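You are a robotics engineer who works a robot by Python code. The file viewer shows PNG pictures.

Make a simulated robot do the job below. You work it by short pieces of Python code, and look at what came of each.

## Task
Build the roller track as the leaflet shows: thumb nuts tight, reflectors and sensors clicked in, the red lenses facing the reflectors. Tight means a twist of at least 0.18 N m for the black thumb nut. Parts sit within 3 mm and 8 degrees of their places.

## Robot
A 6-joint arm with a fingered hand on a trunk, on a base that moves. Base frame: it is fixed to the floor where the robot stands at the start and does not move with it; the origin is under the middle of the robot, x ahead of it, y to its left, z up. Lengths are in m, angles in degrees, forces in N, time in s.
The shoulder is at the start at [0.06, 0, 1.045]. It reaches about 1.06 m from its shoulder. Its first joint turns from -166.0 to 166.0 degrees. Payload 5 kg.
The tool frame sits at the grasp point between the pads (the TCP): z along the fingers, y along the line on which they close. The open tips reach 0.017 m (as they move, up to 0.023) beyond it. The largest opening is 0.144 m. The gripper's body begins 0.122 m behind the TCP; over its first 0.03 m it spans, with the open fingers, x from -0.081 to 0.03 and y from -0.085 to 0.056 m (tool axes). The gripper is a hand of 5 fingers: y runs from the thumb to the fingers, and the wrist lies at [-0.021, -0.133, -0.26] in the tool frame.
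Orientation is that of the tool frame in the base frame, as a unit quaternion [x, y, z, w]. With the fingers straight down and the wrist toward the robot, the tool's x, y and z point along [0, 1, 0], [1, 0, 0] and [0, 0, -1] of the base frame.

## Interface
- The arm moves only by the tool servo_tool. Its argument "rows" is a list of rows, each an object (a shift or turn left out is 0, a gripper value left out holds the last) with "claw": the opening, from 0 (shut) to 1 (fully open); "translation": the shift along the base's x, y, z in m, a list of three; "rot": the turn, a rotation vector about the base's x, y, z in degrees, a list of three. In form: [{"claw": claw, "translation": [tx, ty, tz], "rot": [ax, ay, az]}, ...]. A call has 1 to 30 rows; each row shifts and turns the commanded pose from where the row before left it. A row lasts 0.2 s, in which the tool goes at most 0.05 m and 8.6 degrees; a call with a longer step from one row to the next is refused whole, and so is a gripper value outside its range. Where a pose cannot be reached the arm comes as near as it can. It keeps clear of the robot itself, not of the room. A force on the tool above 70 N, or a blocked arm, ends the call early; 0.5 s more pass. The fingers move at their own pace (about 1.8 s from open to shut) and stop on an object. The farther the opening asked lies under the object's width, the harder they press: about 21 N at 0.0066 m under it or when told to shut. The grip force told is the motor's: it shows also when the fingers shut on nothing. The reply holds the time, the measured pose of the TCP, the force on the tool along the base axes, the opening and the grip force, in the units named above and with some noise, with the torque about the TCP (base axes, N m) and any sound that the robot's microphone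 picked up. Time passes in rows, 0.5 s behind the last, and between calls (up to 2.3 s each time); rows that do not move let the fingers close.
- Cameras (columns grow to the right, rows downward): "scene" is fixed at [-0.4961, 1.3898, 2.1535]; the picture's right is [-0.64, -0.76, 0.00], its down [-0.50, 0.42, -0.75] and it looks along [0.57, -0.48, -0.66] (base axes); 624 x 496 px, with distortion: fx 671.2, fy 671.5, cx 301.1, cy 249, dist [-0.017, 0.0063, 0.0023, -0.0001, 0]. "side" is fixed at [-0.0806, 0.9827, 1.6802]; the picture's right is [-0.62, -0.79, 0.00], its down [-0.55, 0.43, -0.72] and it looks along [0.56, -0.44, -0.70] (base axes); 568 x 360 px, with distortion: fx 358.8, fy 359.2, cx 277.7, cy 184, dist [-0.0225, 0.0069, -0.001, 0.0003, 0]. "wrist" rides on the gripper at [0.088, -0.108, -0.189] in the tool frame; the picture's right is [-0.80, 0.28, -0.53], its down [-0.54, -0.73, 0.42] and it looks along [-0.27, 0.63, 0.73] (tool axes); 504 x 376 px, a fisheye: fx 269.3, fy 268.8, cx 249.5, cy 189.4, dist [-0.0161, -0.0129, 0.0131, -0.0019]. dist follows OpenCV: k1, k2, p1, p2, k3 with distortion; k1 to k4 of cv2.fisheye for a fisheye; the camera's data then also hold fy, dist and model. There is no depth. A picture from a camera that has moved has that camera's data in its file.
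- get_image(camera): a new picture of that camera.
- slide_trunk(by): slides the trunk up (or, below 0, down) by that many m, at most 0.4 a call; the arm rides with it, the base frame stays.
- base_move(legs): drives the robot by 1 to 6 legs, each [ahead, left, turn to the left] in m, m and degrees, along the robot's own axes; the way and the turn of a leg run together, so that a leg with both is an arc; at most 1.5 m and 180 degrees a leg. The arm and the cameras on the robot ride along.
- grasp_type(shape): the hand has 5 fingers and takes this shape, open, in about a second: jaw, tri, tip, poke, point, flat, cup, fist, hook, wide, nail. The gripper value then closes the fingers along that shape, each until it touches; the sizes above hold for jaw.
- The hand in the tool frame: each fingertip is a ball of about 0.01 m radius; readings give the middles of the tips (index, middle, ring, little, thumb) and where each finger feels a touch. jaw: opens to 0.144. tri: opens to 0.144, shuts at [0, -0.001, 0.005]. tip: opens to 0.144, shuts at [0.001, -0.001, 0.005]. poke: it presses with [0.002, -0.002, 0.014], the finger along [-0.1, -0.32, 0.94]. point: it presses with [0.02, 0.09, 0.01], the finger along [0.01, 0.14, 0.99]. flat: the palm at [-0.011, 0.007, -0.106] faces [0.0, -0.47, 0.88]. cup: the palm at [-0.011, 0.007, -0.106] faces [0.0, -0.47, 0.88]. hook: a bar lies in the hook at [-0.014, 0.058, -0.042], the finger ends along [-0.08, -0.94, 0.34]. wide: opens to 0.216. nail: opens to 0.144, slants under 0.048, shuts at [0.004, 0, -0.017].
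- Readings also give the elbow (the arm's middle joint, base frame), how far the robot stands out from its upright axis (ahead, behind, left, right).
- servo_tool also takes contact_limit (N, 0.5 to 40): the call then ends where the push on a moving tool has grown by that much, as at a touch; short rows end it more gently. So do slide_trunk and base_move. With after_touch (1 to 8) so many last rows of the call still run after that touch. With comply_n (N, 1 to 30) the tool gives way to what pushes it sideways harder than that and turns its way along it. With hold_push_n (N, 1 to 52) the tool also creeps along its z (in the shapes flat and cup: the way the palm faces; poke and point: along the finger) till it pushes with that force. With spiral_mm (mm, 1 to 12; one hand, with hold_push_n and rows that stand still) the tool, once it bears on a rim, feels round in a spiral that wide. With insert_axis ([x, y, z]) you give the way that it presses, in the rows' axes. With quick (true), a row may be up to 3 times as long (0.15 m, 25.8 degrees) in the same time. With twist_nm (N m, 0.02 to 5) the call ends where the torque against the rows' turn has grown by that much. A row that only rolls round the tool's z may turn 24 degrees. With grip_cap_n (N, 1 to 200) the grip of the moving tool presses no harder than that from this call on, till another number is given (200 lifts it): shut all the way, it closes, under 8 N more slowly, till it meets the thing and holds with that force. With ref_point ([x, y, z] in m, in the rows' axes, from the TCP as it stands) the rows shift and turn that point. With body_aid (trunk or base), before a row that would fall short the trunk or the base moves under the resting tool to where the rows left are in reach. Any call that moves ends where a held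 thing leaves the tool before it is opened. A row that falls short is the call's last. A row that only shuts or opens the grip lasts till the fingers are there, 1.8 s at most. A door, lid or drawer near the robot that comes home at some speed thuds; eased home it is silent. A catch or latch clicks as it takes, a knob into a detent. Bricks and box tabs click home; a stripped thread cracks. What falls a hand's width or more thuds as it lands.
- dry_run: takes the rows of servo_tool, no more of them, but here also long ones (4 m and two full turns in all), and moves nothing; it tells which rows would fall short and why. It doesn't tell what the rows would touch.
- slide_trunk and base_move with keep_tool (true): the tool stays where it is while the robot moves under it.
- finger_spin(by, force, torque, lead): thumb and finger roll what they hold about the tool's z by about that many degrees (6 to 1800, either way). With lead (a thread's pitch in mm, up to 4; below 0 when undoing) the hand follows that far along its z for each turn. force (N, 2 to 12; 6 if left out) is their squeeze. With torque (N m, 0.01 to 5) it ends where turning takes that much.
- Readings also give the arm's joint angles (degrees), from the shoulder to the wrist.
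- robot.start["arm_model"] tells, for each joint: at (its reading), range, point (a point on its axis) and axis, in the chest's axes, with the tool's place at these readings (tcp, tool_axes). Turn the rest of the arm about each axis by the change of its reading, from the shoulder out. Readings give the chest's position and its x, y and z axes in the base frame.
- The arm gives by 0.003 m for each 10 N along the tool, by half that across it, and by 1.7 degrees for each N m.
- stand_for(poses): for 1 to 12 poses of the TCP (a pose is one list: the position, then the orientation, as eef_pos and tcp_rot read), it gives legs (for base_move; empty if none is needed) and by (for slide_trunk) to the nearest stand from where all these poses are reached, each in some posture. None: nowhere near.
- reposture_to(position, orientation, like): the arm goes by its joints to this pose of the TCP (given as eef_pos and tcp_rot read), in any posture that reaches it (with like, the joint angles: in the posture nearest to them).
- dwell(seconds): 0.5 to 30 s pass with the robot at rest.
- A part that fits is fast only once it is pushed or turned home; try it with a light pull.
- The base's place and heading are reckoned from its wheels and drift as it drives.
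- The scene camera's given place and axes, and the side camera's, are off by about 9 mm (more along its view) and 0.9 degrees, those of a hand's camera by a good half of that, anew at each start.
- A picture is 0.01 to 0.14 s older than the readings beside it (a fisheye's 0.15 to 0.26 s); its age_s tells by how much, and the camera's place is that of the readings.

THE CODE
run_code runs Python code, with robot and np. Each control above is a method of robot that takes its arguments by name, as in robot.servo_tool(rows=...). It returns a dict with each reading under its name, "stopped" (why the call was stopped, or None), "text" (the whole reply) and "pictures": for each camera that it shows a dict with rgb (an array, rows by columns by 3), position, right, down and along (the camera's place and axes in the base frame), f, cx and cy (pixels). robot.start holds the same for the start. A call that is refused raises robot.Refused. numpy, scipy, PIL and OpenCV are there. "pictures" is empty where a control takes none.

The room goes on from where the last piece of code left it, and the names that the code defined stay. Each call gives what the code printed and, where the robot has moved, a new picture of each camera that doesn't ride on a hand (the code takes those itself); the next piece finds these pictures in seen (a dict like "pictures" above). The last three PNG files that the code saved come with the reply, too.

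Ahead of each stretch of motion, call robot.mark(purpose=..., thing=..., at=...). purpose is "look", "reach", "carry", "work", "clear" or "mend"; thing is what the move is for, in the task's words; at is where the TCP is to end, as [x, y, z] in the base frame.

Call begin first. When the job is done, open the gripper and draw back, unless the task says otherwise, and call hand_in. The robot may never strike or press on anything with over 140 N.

Request:
begin()

```text
The code runs in /workdir/runs/start0.
t: 0.0
eef_pos: [0.5229, -0.0494, 1.1811]
tcp_rot: [0.707, 0.707, 0.0, 0.001]
contact_force: [0.2, 0.3, -0.1]
torque: [-0.01, 0.01, 0.01]
grip_width: 0.1435
grasp_force: 0.0
shape: jaw
fingertips: [[0.0091, 0.0815, 0.0047], [-0.0164, 0.0817, 0.0061], [-0.039, 0.0831, 0.0002], [-0.0607, 0.0799, -0.026], [-0.0001, -0.0831, 0.0029]]
joint angles: [12.1, -18.0, 0.0, 106.8, -8.8, 64.7, -32.3]
elbow: [-0.0102, 0.014, 1.3958]
trunk travel left (down, up): [-0.454, 0.136]
robot x, y, heading: [-0.0055, 0.0023, 0.2]
stands out: [0.631, 0.319, 0.319, 0.319]
chest position: [0.0006, 0.0003, 1.0443]
chest axes: [[1.0, 0.0, -0.0003], [0.0, 1.0, -0.0003], [0.0003, 0.0003, 1.0]]
at 0 s; pictures: scene, side
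```

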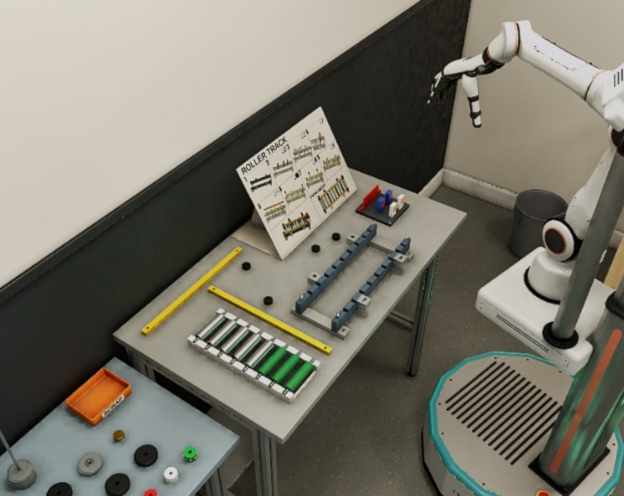

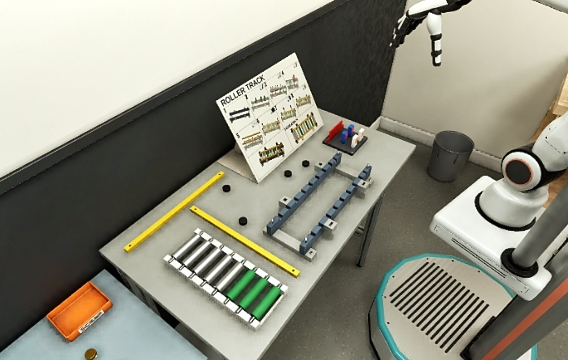

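```python
from PIL import Image
import cv2, json
print(robot.start.keys())
print(robot.start['text'])
print(robot.start['arm_model'])
def save(rgb,name,scale=1,box=None):
    im=Image.fromarray(rgb)
    if box: im=im.crop(box)
    if scale!=1: im=im.resize((int(im.width*scale),int(im.height*scale)),Image.LANCZOS)
    im.save(name)
w=robot.get_image(camera='wrist')
print(w.keys()); 
p=w['pictures']['wrist']
print({k:v for k,v in p.items() if k!='rgb'})
save(p['rgb'],'w.png',2.5)
s=robot.start['pictures']['scene']
print({k:v for k,v in s.items() if k!='rgb'})
save(s['rgb'],'s.png',4,(100,90,480,450))
save(robot.start['pictures']['side']['rgb'],'d.png',4,(90,40,430,350))
```

```text
dict_keys(['stopped', 'text', 't', 'eef_pos', 'tcp_rot', 'contact_force', 'torque', 'grip_width', 'grasp_force', 'shape', 'fingertips', 'joint angles', 'elbow', 'trunk travel left (down, up)', 'robot x, y, heading', 'stands out', 'chest position', 'chest axes', 'pictures', 'arm_model'])
t: 0.0
eef_pos: [0.5229, -0.0494, 1.1811]
tcp_rot: [0.707, 0.707, 0.0, 0.001]
contact_force: [0.2, 0.3, -0.1]
torque: [-0.01, 0.01, 0.01]
grip_width: 0.1435
grasp_force: 0.0
shape: jaw
fingertips: [[0.0091, 0.0815, 0.0047], [-0.0164, 0.0817, 0.0061], [-0.039, 0.0831, 0.0002], [-0.0607, 0.0799, -0.026], [-0.0001, -0.0831, 0.0029]]
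joint angles: [12.1, -18.0, 0.0, 106.8, -8.8, 64.7, -32.3]
elbow: [-0.0102, 0.014, 1.3958]
trunk travel left (down, up): [-0.454, 0.136]
robot x, y, heading: [-0.0055, 0.0023, 0.2]
stands out: [0.631, 0.319, 0.319, 0.319]
chest position: [0.0006, 0.0003, 1.0443]
chest axes: [[1.0, 0.0, -0.0003], [0.0, 1.0, -0.0003], [0.0003, 0.0003, 1.0]]
{'at': [12.05, -18.0, 0.0, 106.75, -8.76, 64.66, -32.3], 'range': [[-164.0, 164.0], [-84.0, 118.0], [0.0, 0.0], [2.0, 147.0], [-164.0, 164.0], [-164.0, 164.0], [-172.0, 172.0]], 'point': [[0.0597, -0.0003, -0.1714], [0.0596, -0.0003, 0.0003], [0.0275, 0.0065, 0.1012], [-0.011, 0.0146, 0.3488], [0.1166, -0.0126, 0.3908], [0.3893, -0.0709, 0.3969], [0.4315, -0.0709, 0.341]], 'axis': [[0.0003, 0.0003, -1.0], [0.2088, 0.978, 0.0004], [0.0, 0.0, 0.0], [0.2088, 0.978, 0.0004], [0.9777, -0.2088, 0.022], [0.6706, 0.732, -0.1205], [0.6021, 0.0002, -0.7984]], 'slides': [False, False, False, False, False, False, False], 'tcp': [0.5228, -0.0495, 0.1368], 'tool_axes': [[0.0, 1.0, 0.0002], [1.0, 0.0, 0.0004], [0.0004, 0.0002, -1.0]]}
dict_keys(['stopped', 'text', 'taken', 'pictures'])
{'position': array([0.416 , 0.0378, 1.371 ]), 'right': array([ 0.2813, -0.7967,  0.5349]), 'down': array([-0.7253, -0.5415, -0.4252]), 'along': array([ 0.6285, -0.2684, -0.7301]), 'f': 269.3, 'cx': 249.5, 'cy': 189.4, 'fy': 268.8, 'dist': array([-0.0161, -0.0129,  0.0131, -0.0019]), 'model': 'fisheye', 'age_s': 0.197}
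{'position': array([-0.4961,  1.3898,  2.1535]), 'right': array([-0.6441, -0.7649,  0.    ]), 'down': array([-0.5047,  0.425 , -0.7514]), 'along': array([ 0.5748, -0.484 , -0.6598]), 'f': 671.2, 'cx': 301.1, 'cy': 249.0, 'fy': 671.5, 'dist': array([-0.017 ,  0.0063,  0.0023, -0.0001,  0.    ]), 'model': 'radial', 'age_s': 0.101}
at 0 s; pictures: w.png, s.png, d.png
```

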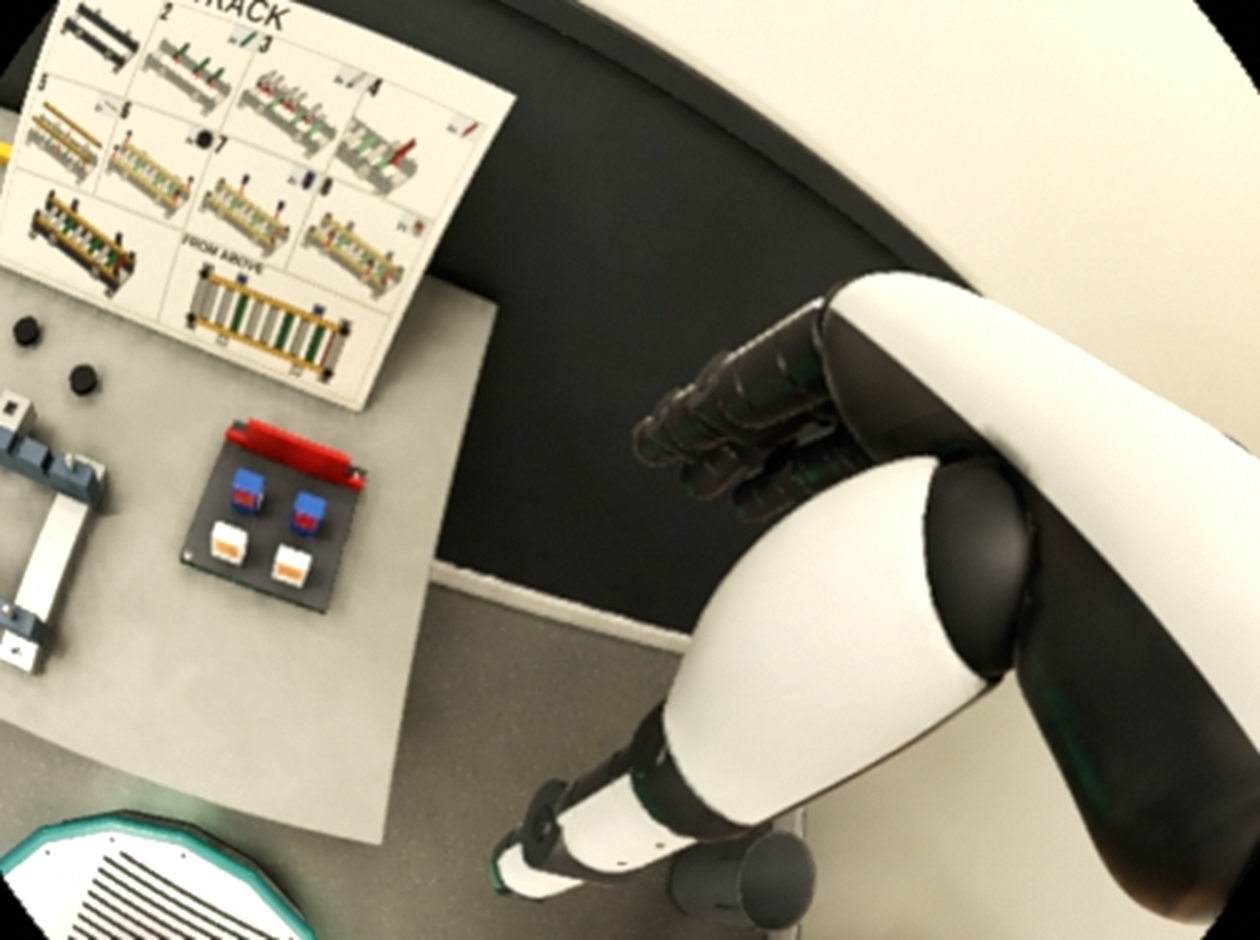

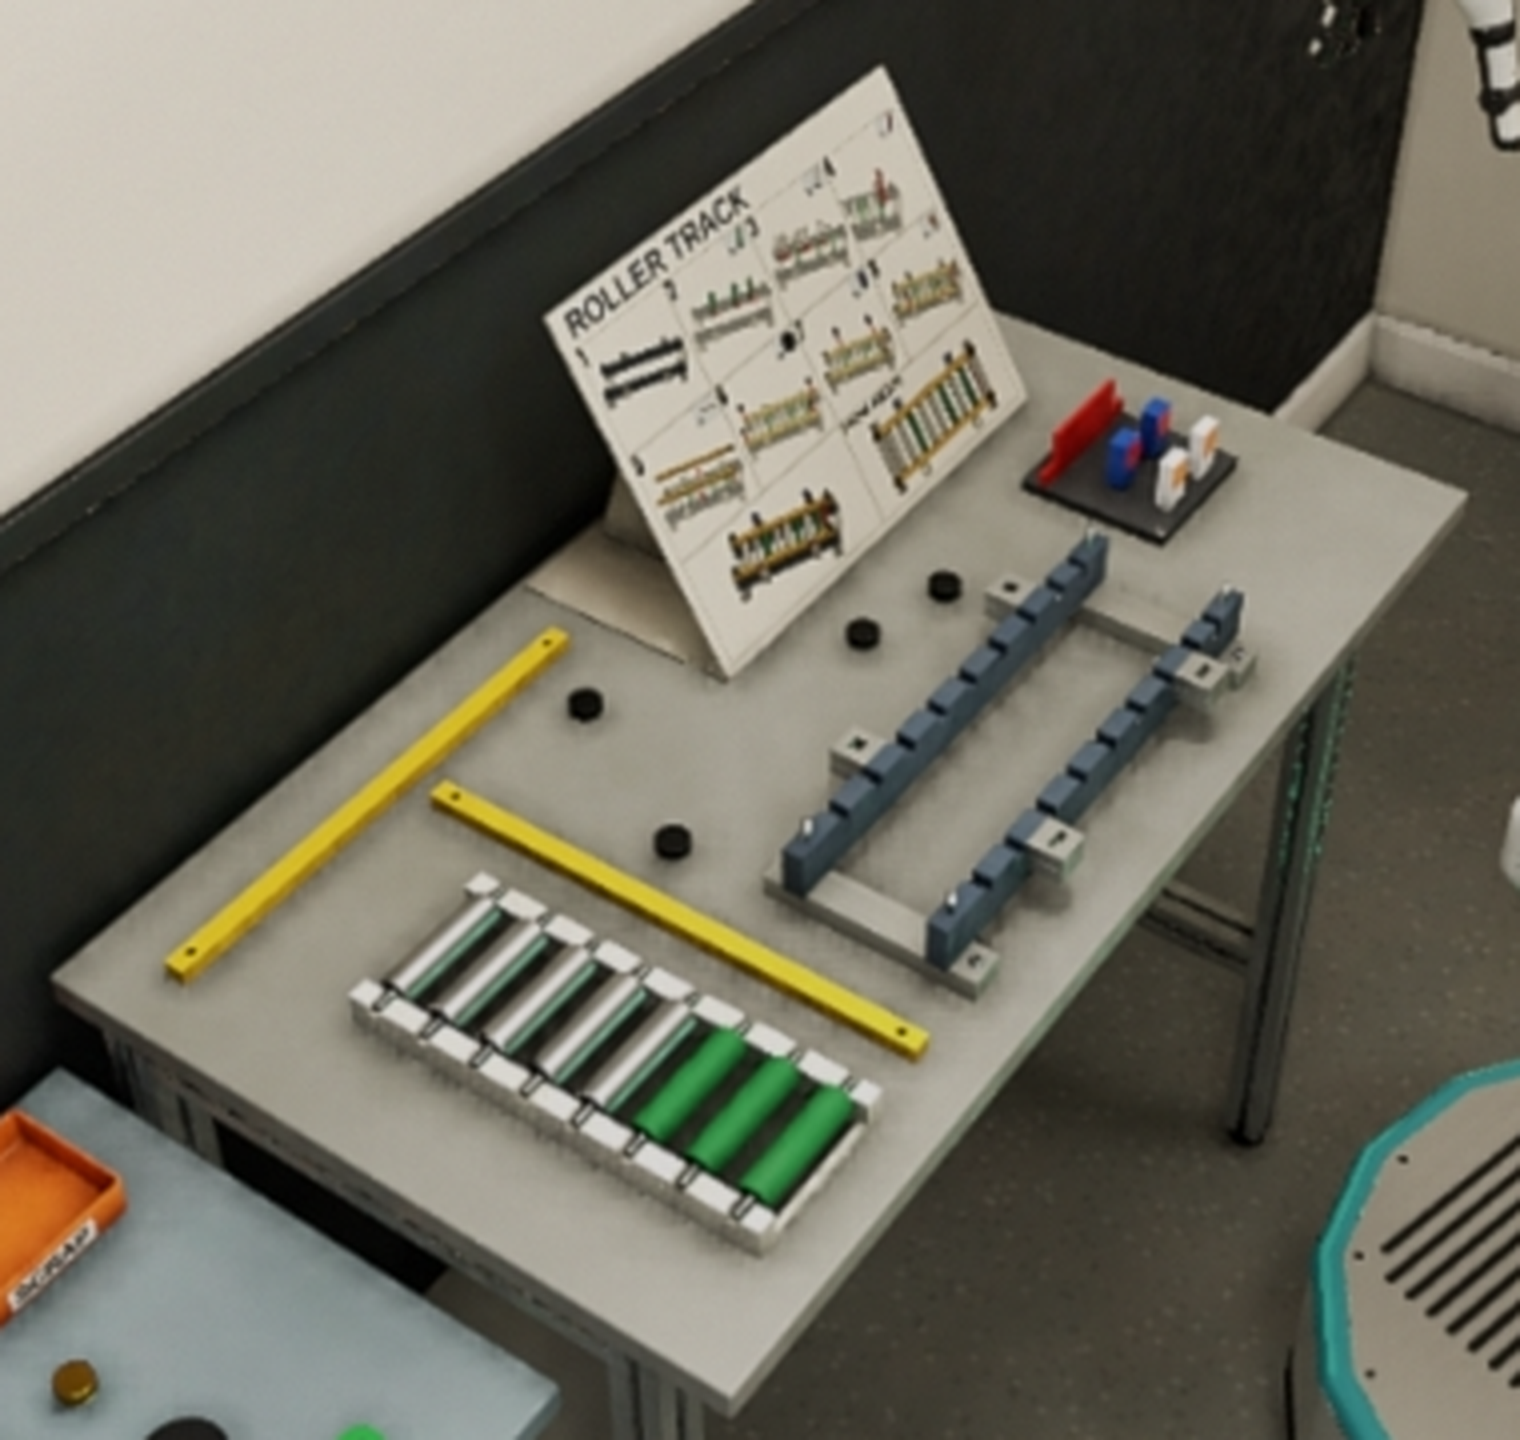

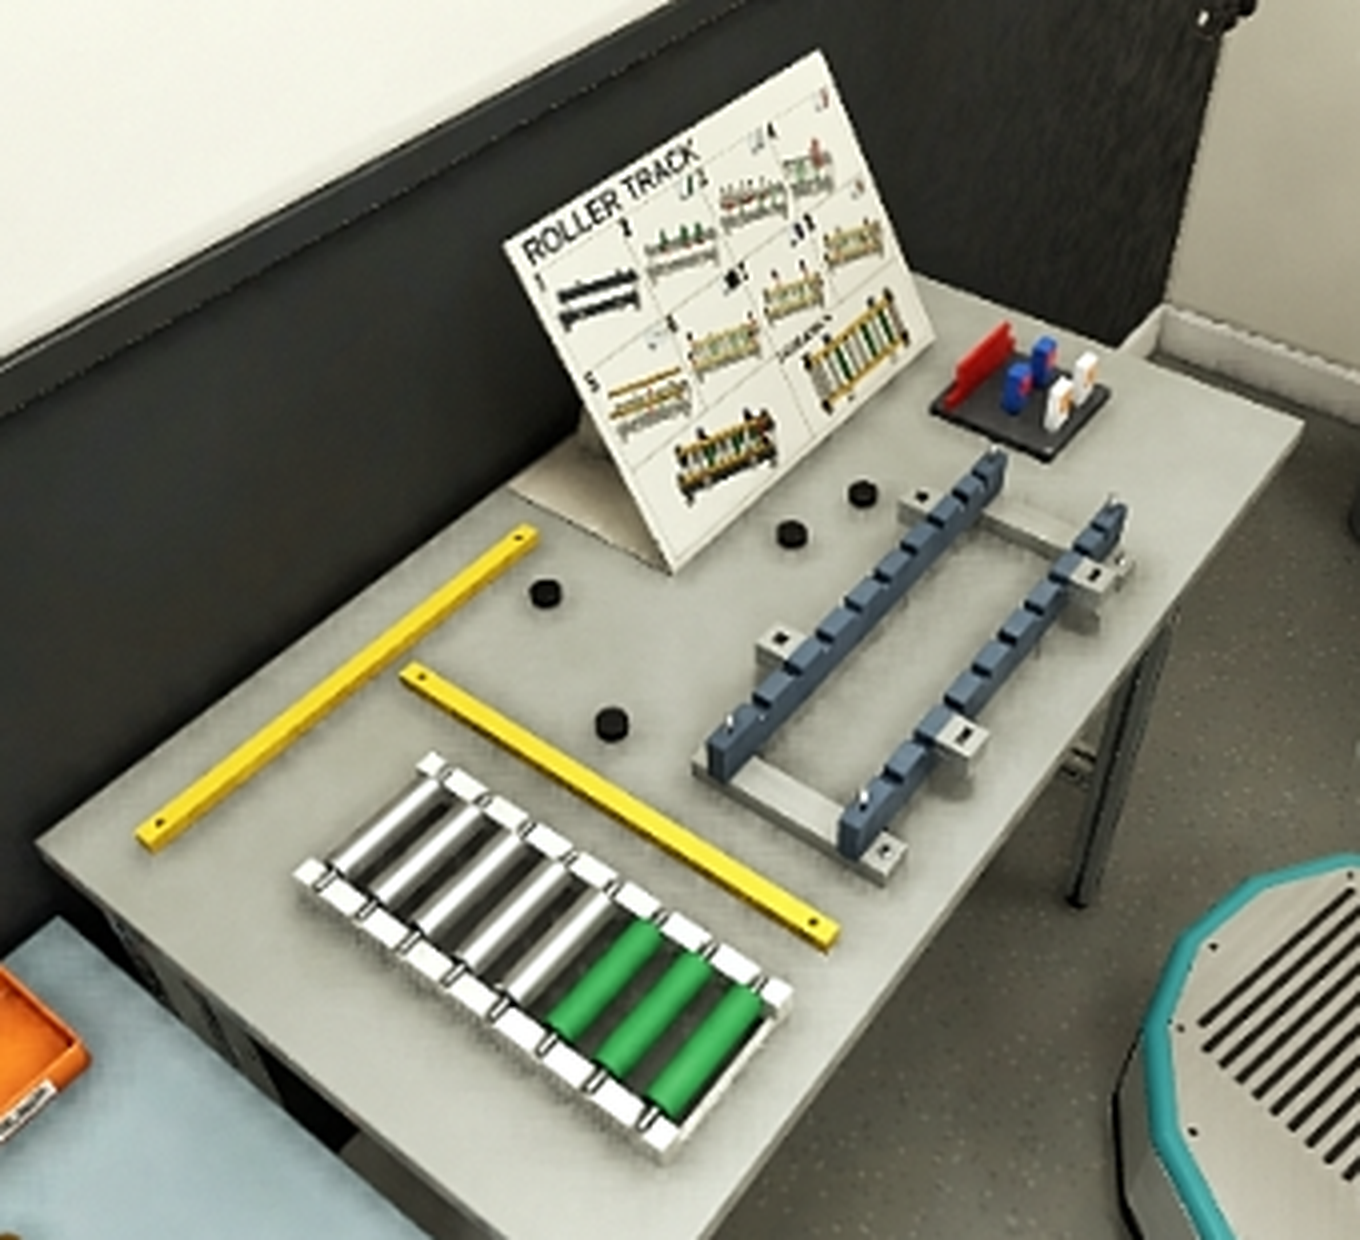

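```python
from scipy.spatial.transform import Rotation as Rot
from scipy.optimize import least_squares
def camR(p):
    R=np.array([p['right'],p['down'],p['along']],float)
    U,S,Vt=np.linalg.svd(R); return U@Vt
def proj(p,X):
    X=np.atleast_2d(np.array(X,float))
    c=(X-np.array(p['position']))@camR(p).T
    d=np.array(p['dist'])
    if p['model']=='fisheye':
        r=np.hypot(c[:,0],c[:,1]); th=np.arctan2(r,c[:,2])
        td=th*(1+d[0]*th**2+d[1]*th**4+d[2]*th**6+d[3]*th**8)
        s=td/np.maximum(r,1e-12); x=c[:,0]*s; y=c[:,1]*s
    else:
        a=c[:,0]/c[:,2]; b=c[:,1]/c[:,2]; r2=a*a+b*b
        k=1+d[0]*r2+d[1]*r2**2+d[4]*r2**3
        x=a*k+2*d[2]*a*b+d[3]*(r2+2*a*a); y=b*k+d[2]*(r2+2*b*b)+2*d[3]*a*b
    return np.stack([p['f']*x+p['cx'],p['fy']*y+p['cy']],1)
def ray(p,uv):
    uv=np.atleast_2d(np.array(uv,float))
    x=(uv[:,0]-p['cx'])/p['f']; y=(uv[:,1]-p['cy'])/p['fy']; d=np.array(p['dist'])
    if p['model']=='fisheye':
        td=np.hypot(x,y); th=td.copy()
        for i in range(30): th=td/(1+d[0]*th**2+d[1]*th**4+d[2]*th**6+d[3]*th**8)
        s=np.sin(th)/np.maximum(td,1e-12); c=np.stack([x*s,y*s,np.cos(th)],1)
    else:
        a=x.copy(); b=y.copy()
        for i in range(30):
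            r2=a*a+b*b; k=1+d[0]*r2+d[1]*r2**2+d[4]*r2**3
            a,b=(x-(2*d[2]*a*b+d[3]*(r2+2*a*a)))/k,(y-(d[2]*(r2+2*b*b)+2*d[3]*a*b))/k
        c=np.stack([a,b,np.ones_like(a)],1); c/=np.linalg.norm(c,axis=1)[:,None]
    return c@camR(p)
def onz(p,uv,z):
    r=ray(p,uv); o=np.array(p['position']); t=(z-o[2])/r[:,2]; return o+r*t[:,None]
def tri(obs):
    A=np.zeros((3,3)); b=np.zeros(3)
    for p,uv in obs:
        r=ray(p,uv)[0]; M=np.eye(3)-np.outer(r,r); A+=M; b+=M@np.array(p['position'])
    X=np.linalg.solve(A,b)
    return X,[np.round(proj(p,X)[0]-uv,1) for p,uv in obs]
def grab(cam,n=8):
    ps=[robot.get_image(camera=cam)['pictures'][cam] for i in range(n)]
    p=dict(ps[-1]); p['rgb']=np.clip(np.mean([q['rgb'].astype(float) for q in ps],0)+.5,0,255).astype(np.uint8)
    for k in ['position','right','down','along']: p[k]=np.mean([q[k] for q in ps],0)
    return p
def rect(p,O,U,V,w,h):
    # image of the plane O+ i/w*U + j/h*V
    i,j=np.meshgrid((np.arange(w)+.5)/w,(np.arange(h)+.5)/h)
    X=np.array(O)+i.reshape(-1,1)*np.array(U)+j.reshape(-1,1)*np.array(V)
    uv=proj(p,X).reshape(h,w,2).astype(np.float32)
    return cv2.remap(p['rgb'],uv[...,0],uv[...,1],cv2.INTER_CUBIC)
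np.set_printoptions(precision=4,suppress=True,linewidth=150)
W0=grab('wrist',12); S0=grab('scene',12); D0=grab('side',12)
def cs(x,y): return np.array([100+x/4-.5,90+y/4-.5])
def cd(x,y): return np.array([90+x/4-.5,40+y/4-.5])
def cw(x,y): return np.array([x/2.5-.5,y/2.5-.5])
P={}
P['lTR']=[(S0,cs(884,66)),(D0,cd(820,49)),(W0,cw(516,96))]
P['lBR']=[(S0,cs(1027,400)),(D0,cd(937,340)),(W0,cw(361,410))]
P['lTL']=[(S0,cs(545,316)),(D0,cd(503,243))]
P['lBL']=[(S0,cs(729,677)),(D0,cd(672,572))]
P['tabR']=[(S0,cs(1467,494)),(D0,cd(1303,422)),(W0,cw(382,843))]
P['nut1']=[(S0,cs(944,583)),(D0,cd(862,491)),(W0,cw(83,379))]
P['nut2']=[(S0,cs(862,631)),(D0,cd(792,532)),(W0,cw(26,330))]
P['tabFL']=[(S0,cs(52,980)),(D0,cd(36,845))]
for k,v in P.items(): print(k,*tri(v))
TR=tri(P['lTR'])[0];BR=tri(P['lBR'])[0];TL=tri(P['lTL'])[0];BL=tri(P['lBL'])[0]
U=(TR-TL+BR-BL)/2;V=(BR-TR)
print(np.linalg.norm(U),np.linalg.norm(V))
Image.fromarray(rect(W0,TR-U*1.02-V*.02,U*1.04,V*1.04,1600,1150)).save('a.png')
Image.fromarray(rect(S0,TR-U*1.02-V*.02,U*1.04,V*1.04,1600,1150)).save('b.png')
```

```text
lTR [0.8918 0.1427 1.1119] [array([-0.2, -0.6]), array([-0.2, -0.9]), array([-1.8,  2. ])]
lBR [0.7471 0.1047 0.8516] [array([ 0.5, -0.2]), array([-0.9, -0.4]), array([-0.5,  1.2])]
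lTL [0.7963 0.5378 1.0985] [array([-0.1,  0.2]), array([ 0.1, -0.2])]
lBL [0.639  0.5055 0.8511] [array([0.4, 0.6]), array([-0.4, -0.6])]
tabR [ 0.435  -0.0771  0.8497] [array([ 1.1, -0.1]), array([0.3, 0.2]), array([-0.6, -2.4])]
nut1 [0.6082 0.324  0.8629] [array([0.4, 0.2]), array([-0.5, -0.3]), array([-0.1,  0.3])]
nut2 [0.6064 0.4061 0.8633] [array([0.6, 0.1]), array([-1. , -0.5]), array([-0.3,  1. ])]
tabFL [0.7008 1.0175 0.8417] [array([0.6, 1.1]), array([-0.5, -1. ])]
0.4108024838476756 0.3002788189167488
at 0 s; pictures: a.png, b.png
```

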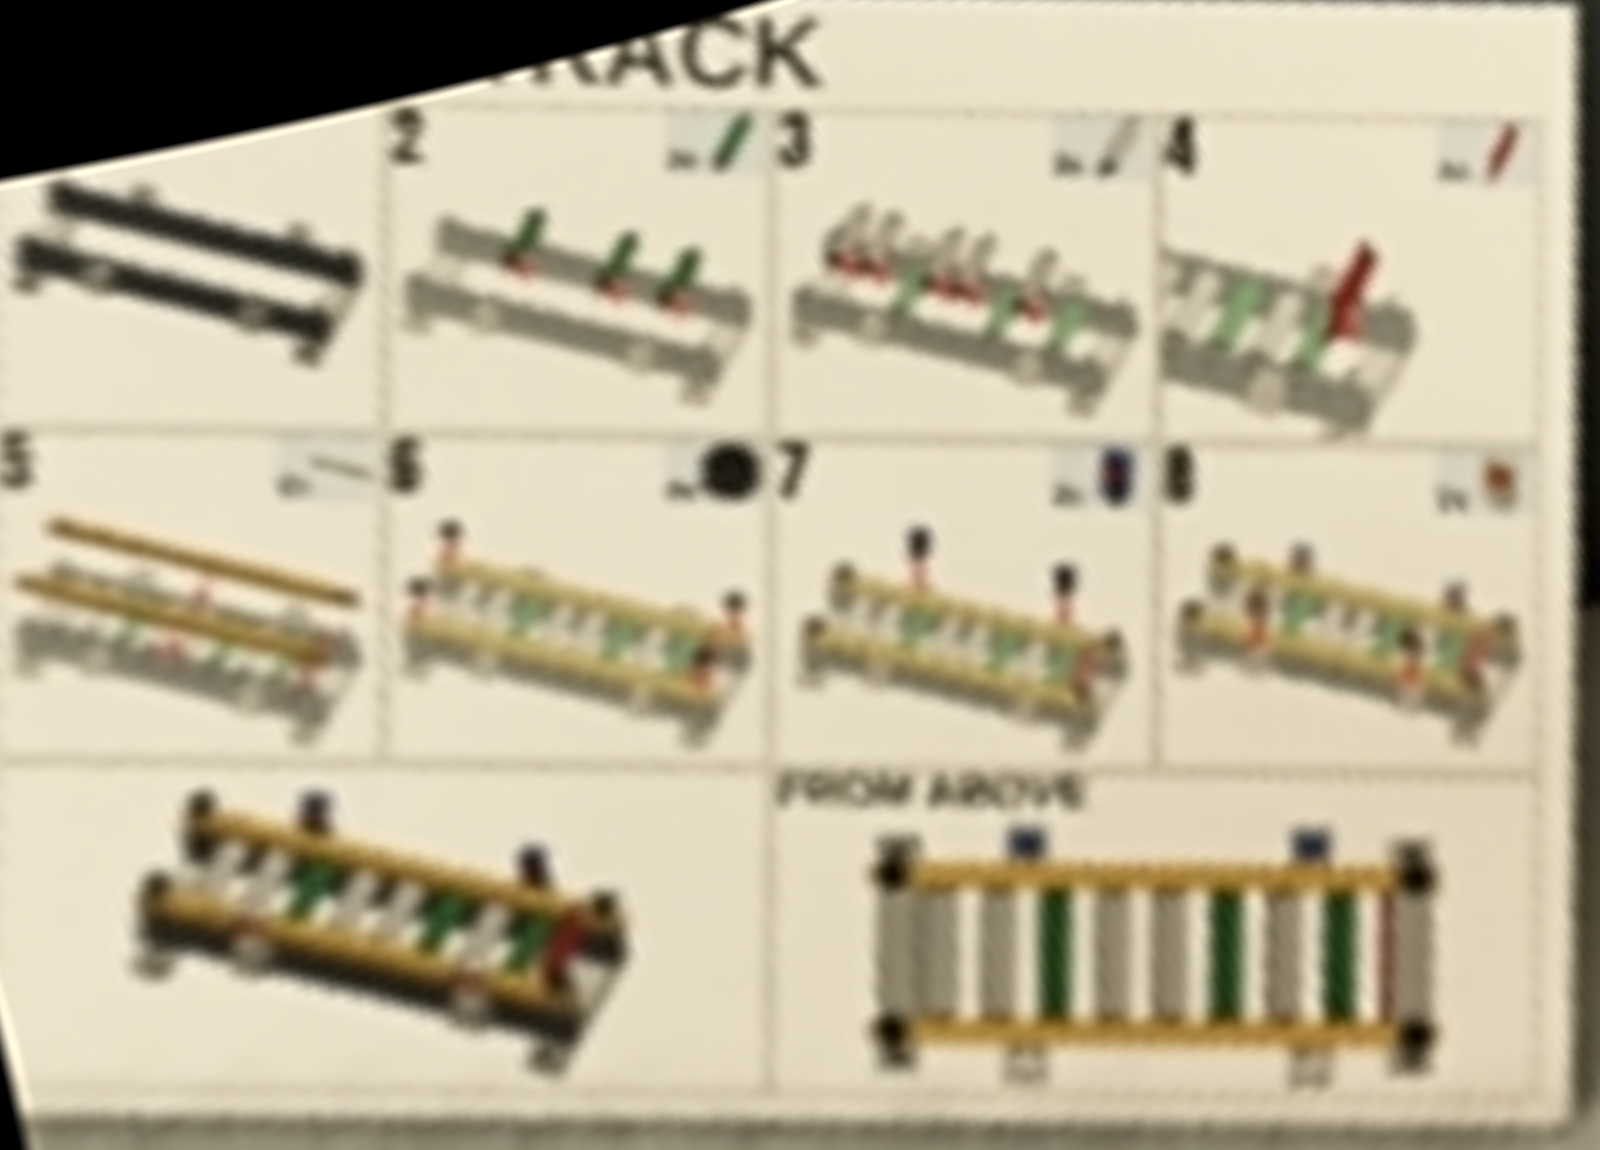

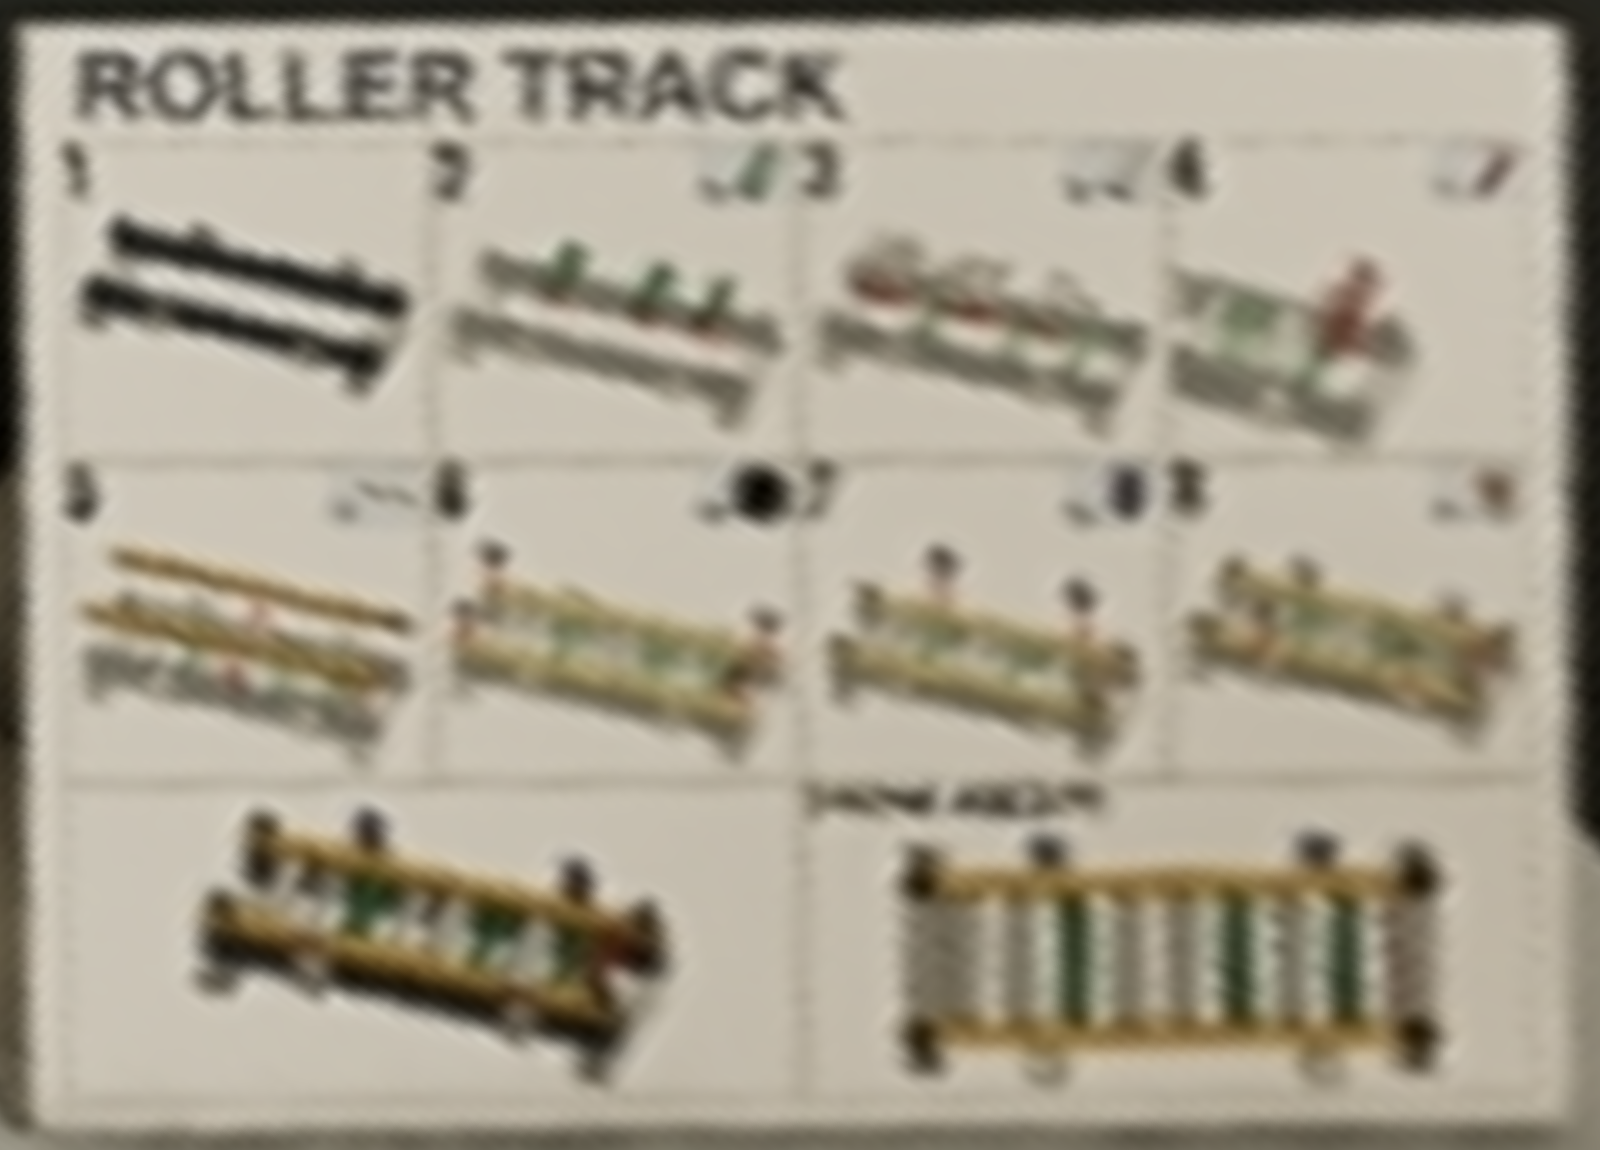

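```python
from PIL import ImageDraw
def top(p,z,x0,x1,y0,y1,ppm=1500,grid=0.05,name=None,marks=None):
    # picture: up = +x, left = +y
    w=int((y1-y0)*ppm);h=int((x1-x0)*ppm)
    im=Image.fromarray(rect(p,[x1,y1,z],[0,y0-y1,0],[x0-x1,0,0],w,h)); d=ImageDraw.Draw(im,'RGBA')
    if grid:
        for y in np.arange(np.ceil(y0/grid)*grid,y1,grid):
            u=(y1-y)*ppm; d.line([(u,0),(u,h)],fill=(0,255,255,60)); d.text((u+2,2),'%.3f'%y,fill=(255,0,0,255))
        for x in np.arange(np.ceil(x0/grid)*grid,x1,grid):
            v=(x1-x)*ppm; d.line([(0,v),(w,v)],fill=(0,255,255,60)); d.text((2,v+2),'%.3f'%x,fill=(255,0,0,255))
    if marks is not None:
        for m in marks:
            u=(y1-m[1])*ppm; v=(x1-m[0])*ppm; d.line([(u-6,v),(u+6,v)],fill=(255,0,255,255)); d.line([(u,v-6),(u,v+6)],fill=(255,0,255,255))
    if name: im.save(name)
    return im
top(S0,0.88,0.15,0.95,-0.1,1.05,1400,name='a.png')
top(D0,0.88,0.15,0.95,-0.1,1.05,1400,name='b.png')
save(W0['rgb'],'w.png',8,(0,120,170,290))
```

```text
at 0 s; pictures: a.png, b.png, w.png
```

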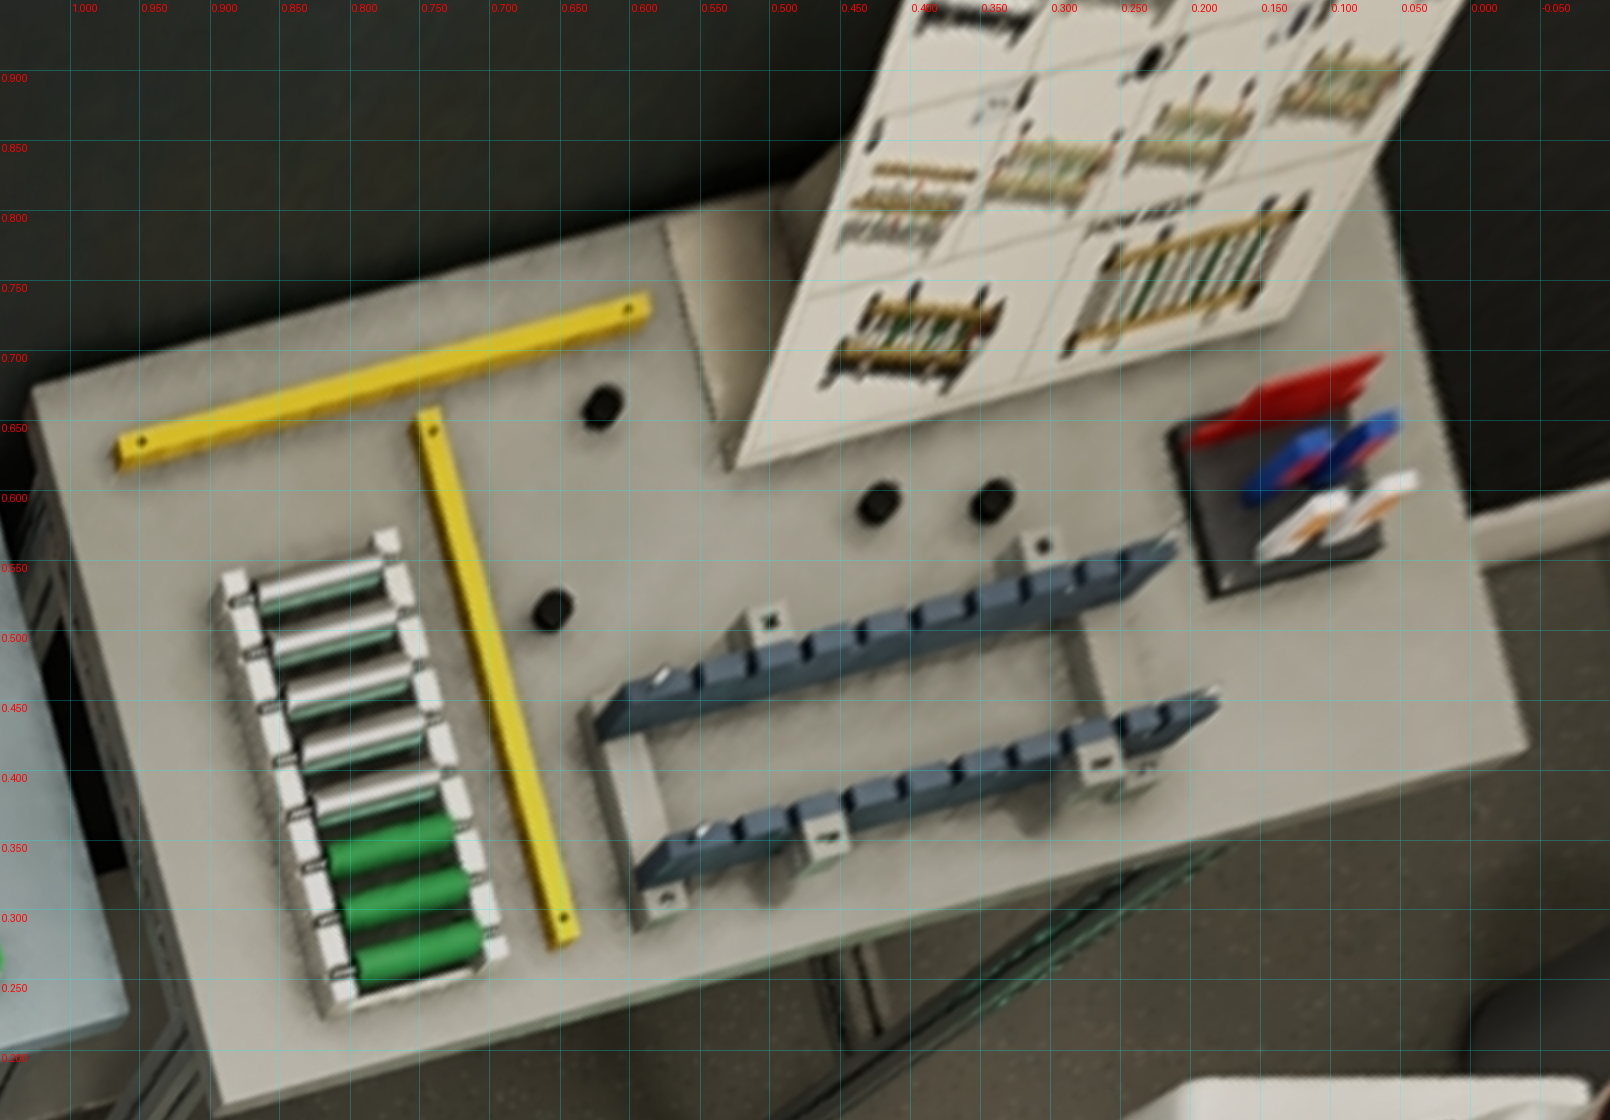

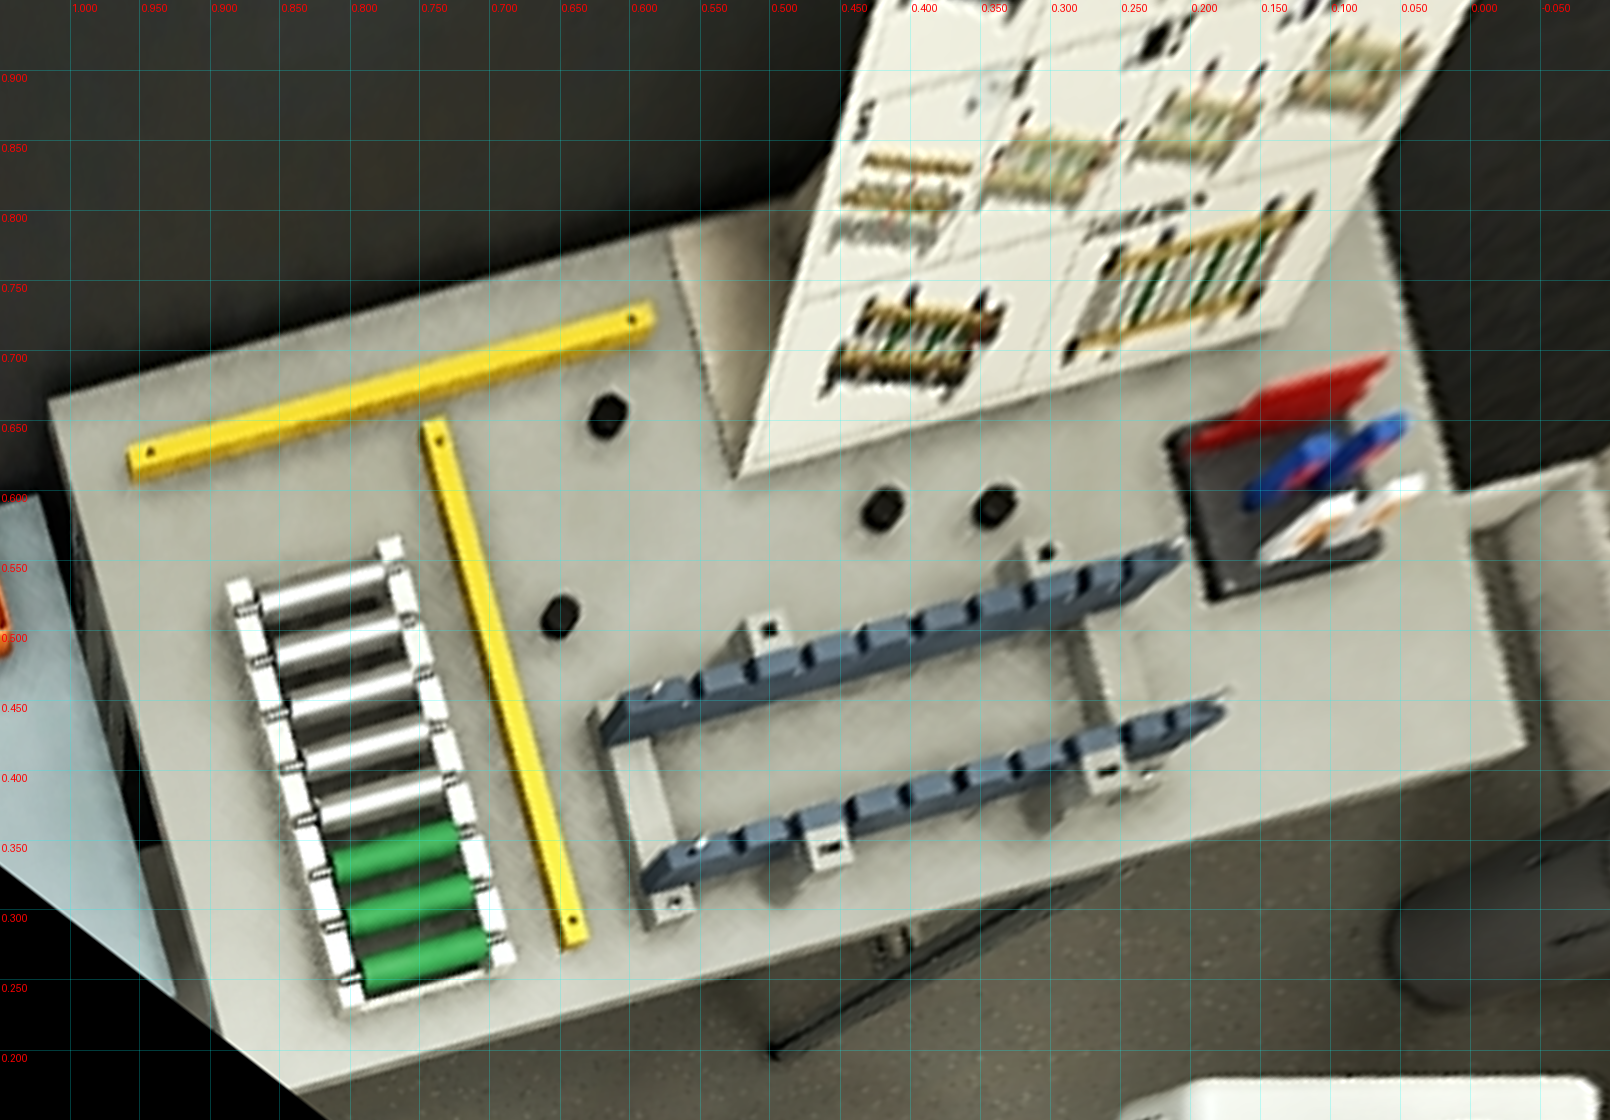

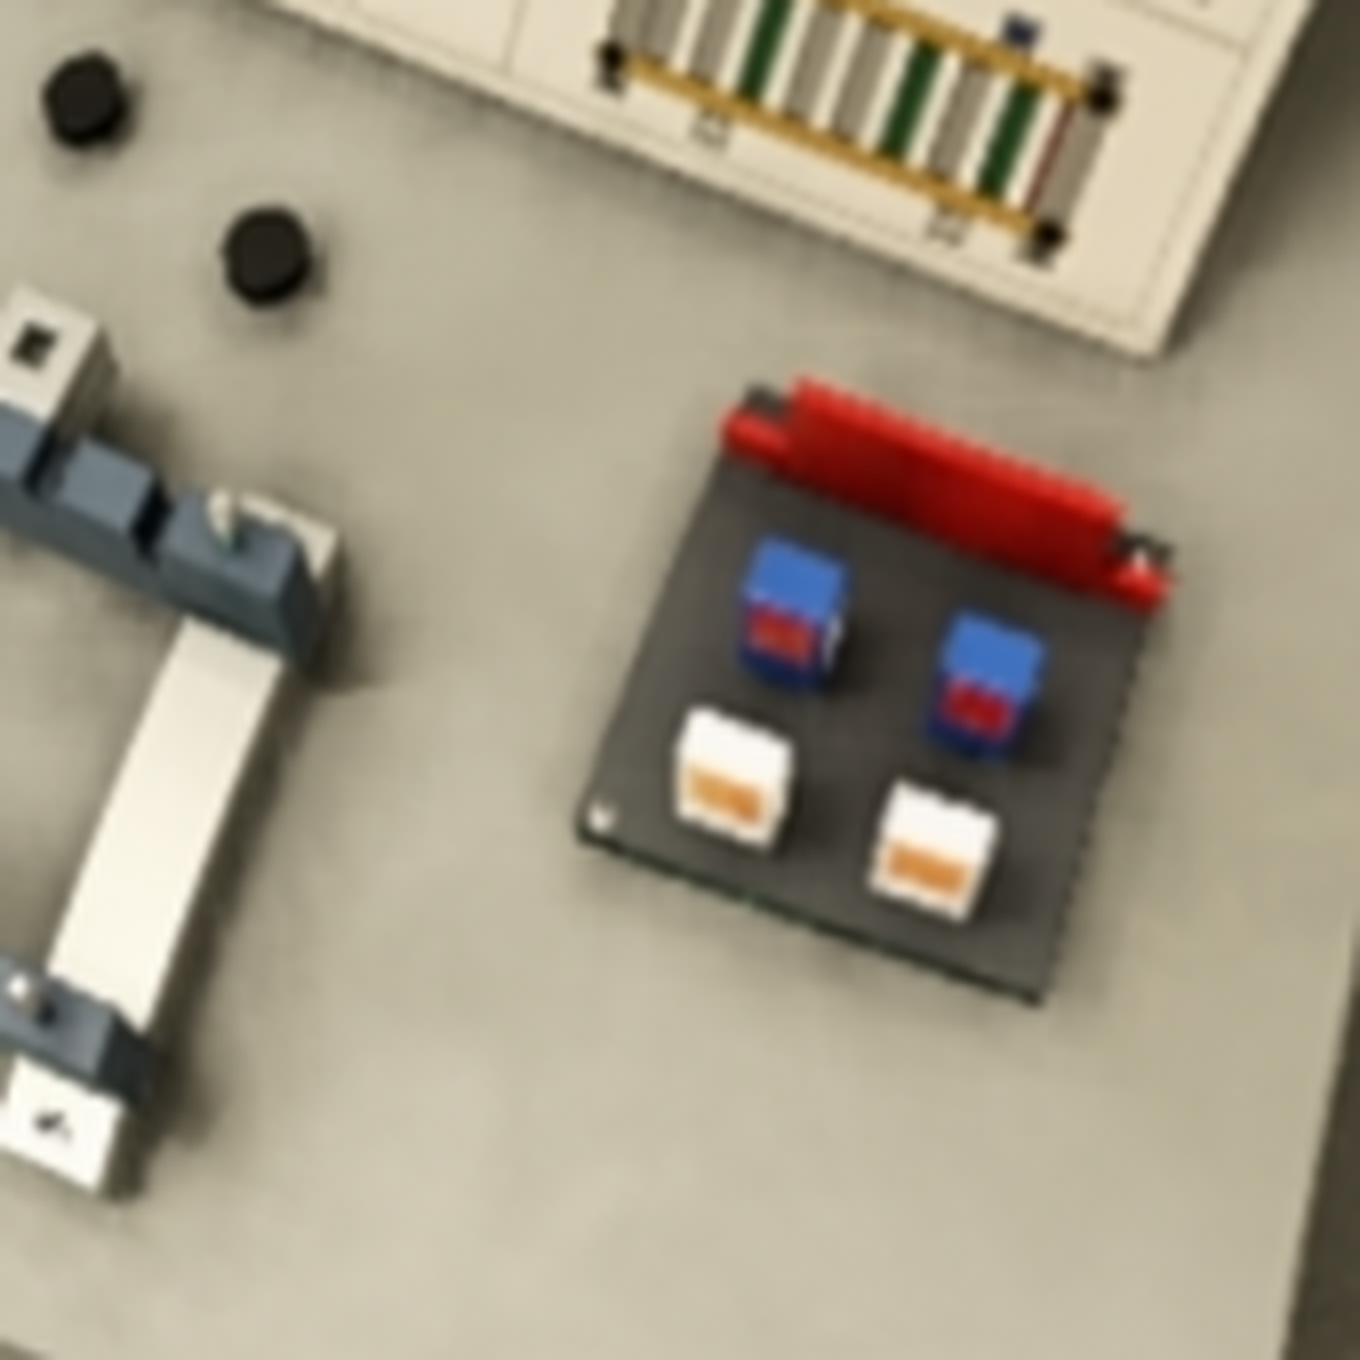

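```python
AM=robot.start['arm_model']
JI=[0,1,3,4,5,6]
def fk(q,full=False):
    R=np.eye(3);t=np.zeros(3);pts=[]
    for k,i in enumerate(JI):
        a=np.array(AM['axis'][i]);a=a/np.linalg.norm(a);p=np.array(AM['point'][i])
        pts.append(R@p+t)
        Ri=Rot.from_rotvec(a*np.radians(q[k]-AM['at'][i])).as_matrix()
        t=t+R@(p-Ri@p);R=R@Ri
    T=np.array(AM['tool_axes']).T
    if full: return R@np.array(AM['tcp'])+t,R@T,pts
    return R@np.array(AM['tcp'])+t,R@T
lo=np.array([AM['range'][i][0] for i in JI]);hi=np.array([AM['range'][i][1] for i in JI])
q0=np.array([AM['at'][i] for i in JI])
def Rdown(psi):
    c,s=np.cos(np.radians(psi)),np.sin(np.radians(psi))
    return np.array([[-s,c,0],[c,s,0],[0,0,-1.]]).T
def ik(p,R,q):
    def f(q):
        pp,RR=fk(q); return np.r_[(pp-p)*10,Rot.from_matrix(RR@R.T).as_rotvec()]
    r=least_squares(f,np.clip(q,lo+.01,hi-.01),bounds=(lo,hi),x_scale=30,max_nfev=60)
    return r.x,np.linalg.norm(r.fun)
def ikpath(chest,pa,psa,pb,psb,q,n=6):
    for s in np.linspace(0,1,n+1)[1:]:
        q,e=ik(np.array(pa)*(1-s)+np.array(pb)*s-chest,Rdown(psa*(1-s)+psb*s),q)
    return q,e
tg={'rackG':([0.27,0.755,0.88],15),'rackS':([0.535,0.825,0.88],15),'f1+':([0.405,0.53,0.9],105),'f8+':([0.48,0.26,0.9],105),'f1-':([0.405,0.53,0.9],-75),'f8-':([0.48,0.26,0.9],-75),
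'stop':([0.68,0.16,0.89],15),'railA':([0.69,0.77,0.86],15),'railB+':([0.48,0.69,0.86],105),'railB-':([0.48,0.69,0.86],-75),'railN':([0.39,0.39,0.91],15),'nutNL':([0.345,0.56,0.92],15),'nutNR':([0.44,0.21,0.92],15),'refl':([0.58,0.11,0.89],15),'nut':([0.67,0.61,0.86],15)}
for base in [(-0.08,0.29),(-0.11,0.40),(-0.14,0.33)]:
    chest=np.array([base[0],base[1],1.0443]); print(base)
    pa=np.array(AM['tcp'])+chest
    for k,(p,ps) in tg.items():
        q,e=ikpath(chest,pa,0,p,ps,q0); print('  ',k,np.round(q),round(e,3))
```

```text
(-0.08, 0.29)
   rackG [-68.  12. 120. -64.  43.  83.] 0.0
   rackS [-48.  41.  75. -45.  42.  45.] 0.0
   f1+ [ -14.   17.  109.   22.   74. -135.] 0.0
   f8+ [  15.   29.   92.    2.   98. -161.] 0.0
   f1- [-44.  20. 104. -60.  93. 105.] 0.0
   f8- [-12.  11. 117. -64.  69.  94.] 0.0
   stop [ 18.  34.  86.  26.  39. -68.] 0.0
   railA [-36.  58.  49. -32.  47.  20.] 0.0
   railB+ [ -27.   38.   83.   24.   69. -121.] 0.0
   railB- [-50.  50.  64. -65. 110.  95.] 0.0
   railN [ -9. -15. 144.  10.  17. -23.] 0.0
   nutNL [-42. -10. 138. -49.  28.  54.] 0.0
   nutNR [ 22.  -4. 132.  38.  34. -83.] 0.0
   refl [ 26.  23. 102.  35.  39. -85.] 0.0
   nut [-25.  39.  82. -22.  27.  15.] 0.0
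(-0.11, 0.4)
   rackG [-57.  -0. 134. -66.  33.  81.] 0.0
   rackS [-39.  32.  89. -40.  32.  40.] 0.0
   f1+ [  -1.   19.  106.   14.   83. -147.] 0.0
   f8+ [  24.   39.   76.   -8.  111. -171.] 0.0
   f1- [-32.  14. 113. -62.  83. 102.] 0.0
   f8- [  2.  14. 113. -64.  60.  87.] 0.0
   stop [ 26.  45.  66.  21.  51. -74.] 0.0
   railA [-27.  51.  62. -23.  37.  12.] 0.0
   railB+ [ -16.   36.   86.   21.   76. -131.] 0.0
   railB- [-41.  40.  81. -62.  96.  99.] 0.0
   railN [ 12.  -9. 139.  38.  26. -70.] 0.0
   nutNL [-21. -16. 143. -18.  19.  13.] 0.0
   nutNR [ 34.   8. 118.  36.  44. -95.] 0.0
   refl [ 34.  35.  84.  28.  50. -89.] 0.0
   nut [-15.  38.  84.  -6.  25.  -7.] 0.0
(-0.14, 0.33)
   rackG [-58.  11. 121. -63.  36.  78.] 0.0
   rackS [-42.  43.  71. -39.  40.  35.] 0.0
   f1+ [  -8.   24.   99.   17.   80. -139.] 0.0
   f8+ [  17.   39.   75.   -3.  107. -164.] 0.0
   f1- [-37.  23. 100. -62.  90. 101.] 0.0
   f8- [ -6.  19. 107. -63.  67.  89.] 0.0
   stop [ 19.  45.  66.  19.  48. -66.] 0.0
   railA [-31.  67.  31. -27.  54.   8.] 0.0
   railB+ [ -21.   44.   72.   19.   77. -124.] 0.0
   railB- [-44.  52.  59. -66. 108.  91.] 0.0
   railN [ -1.  -5. 135.  26.  19. -46.] 0.0
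   nutNL [-30.  -6. 134. -35.  21.  35.] 0.0
   nutNR [ 24.   7. 120.  36.  37. -83.] 0.0
   refl [ 27.  33.  86.  29.  45. -81.] 0.0
   nut [-20.  46.  70. -14.  32.   1.] 0.0
at 0 s; pictures: none, as the robot has not moved
```

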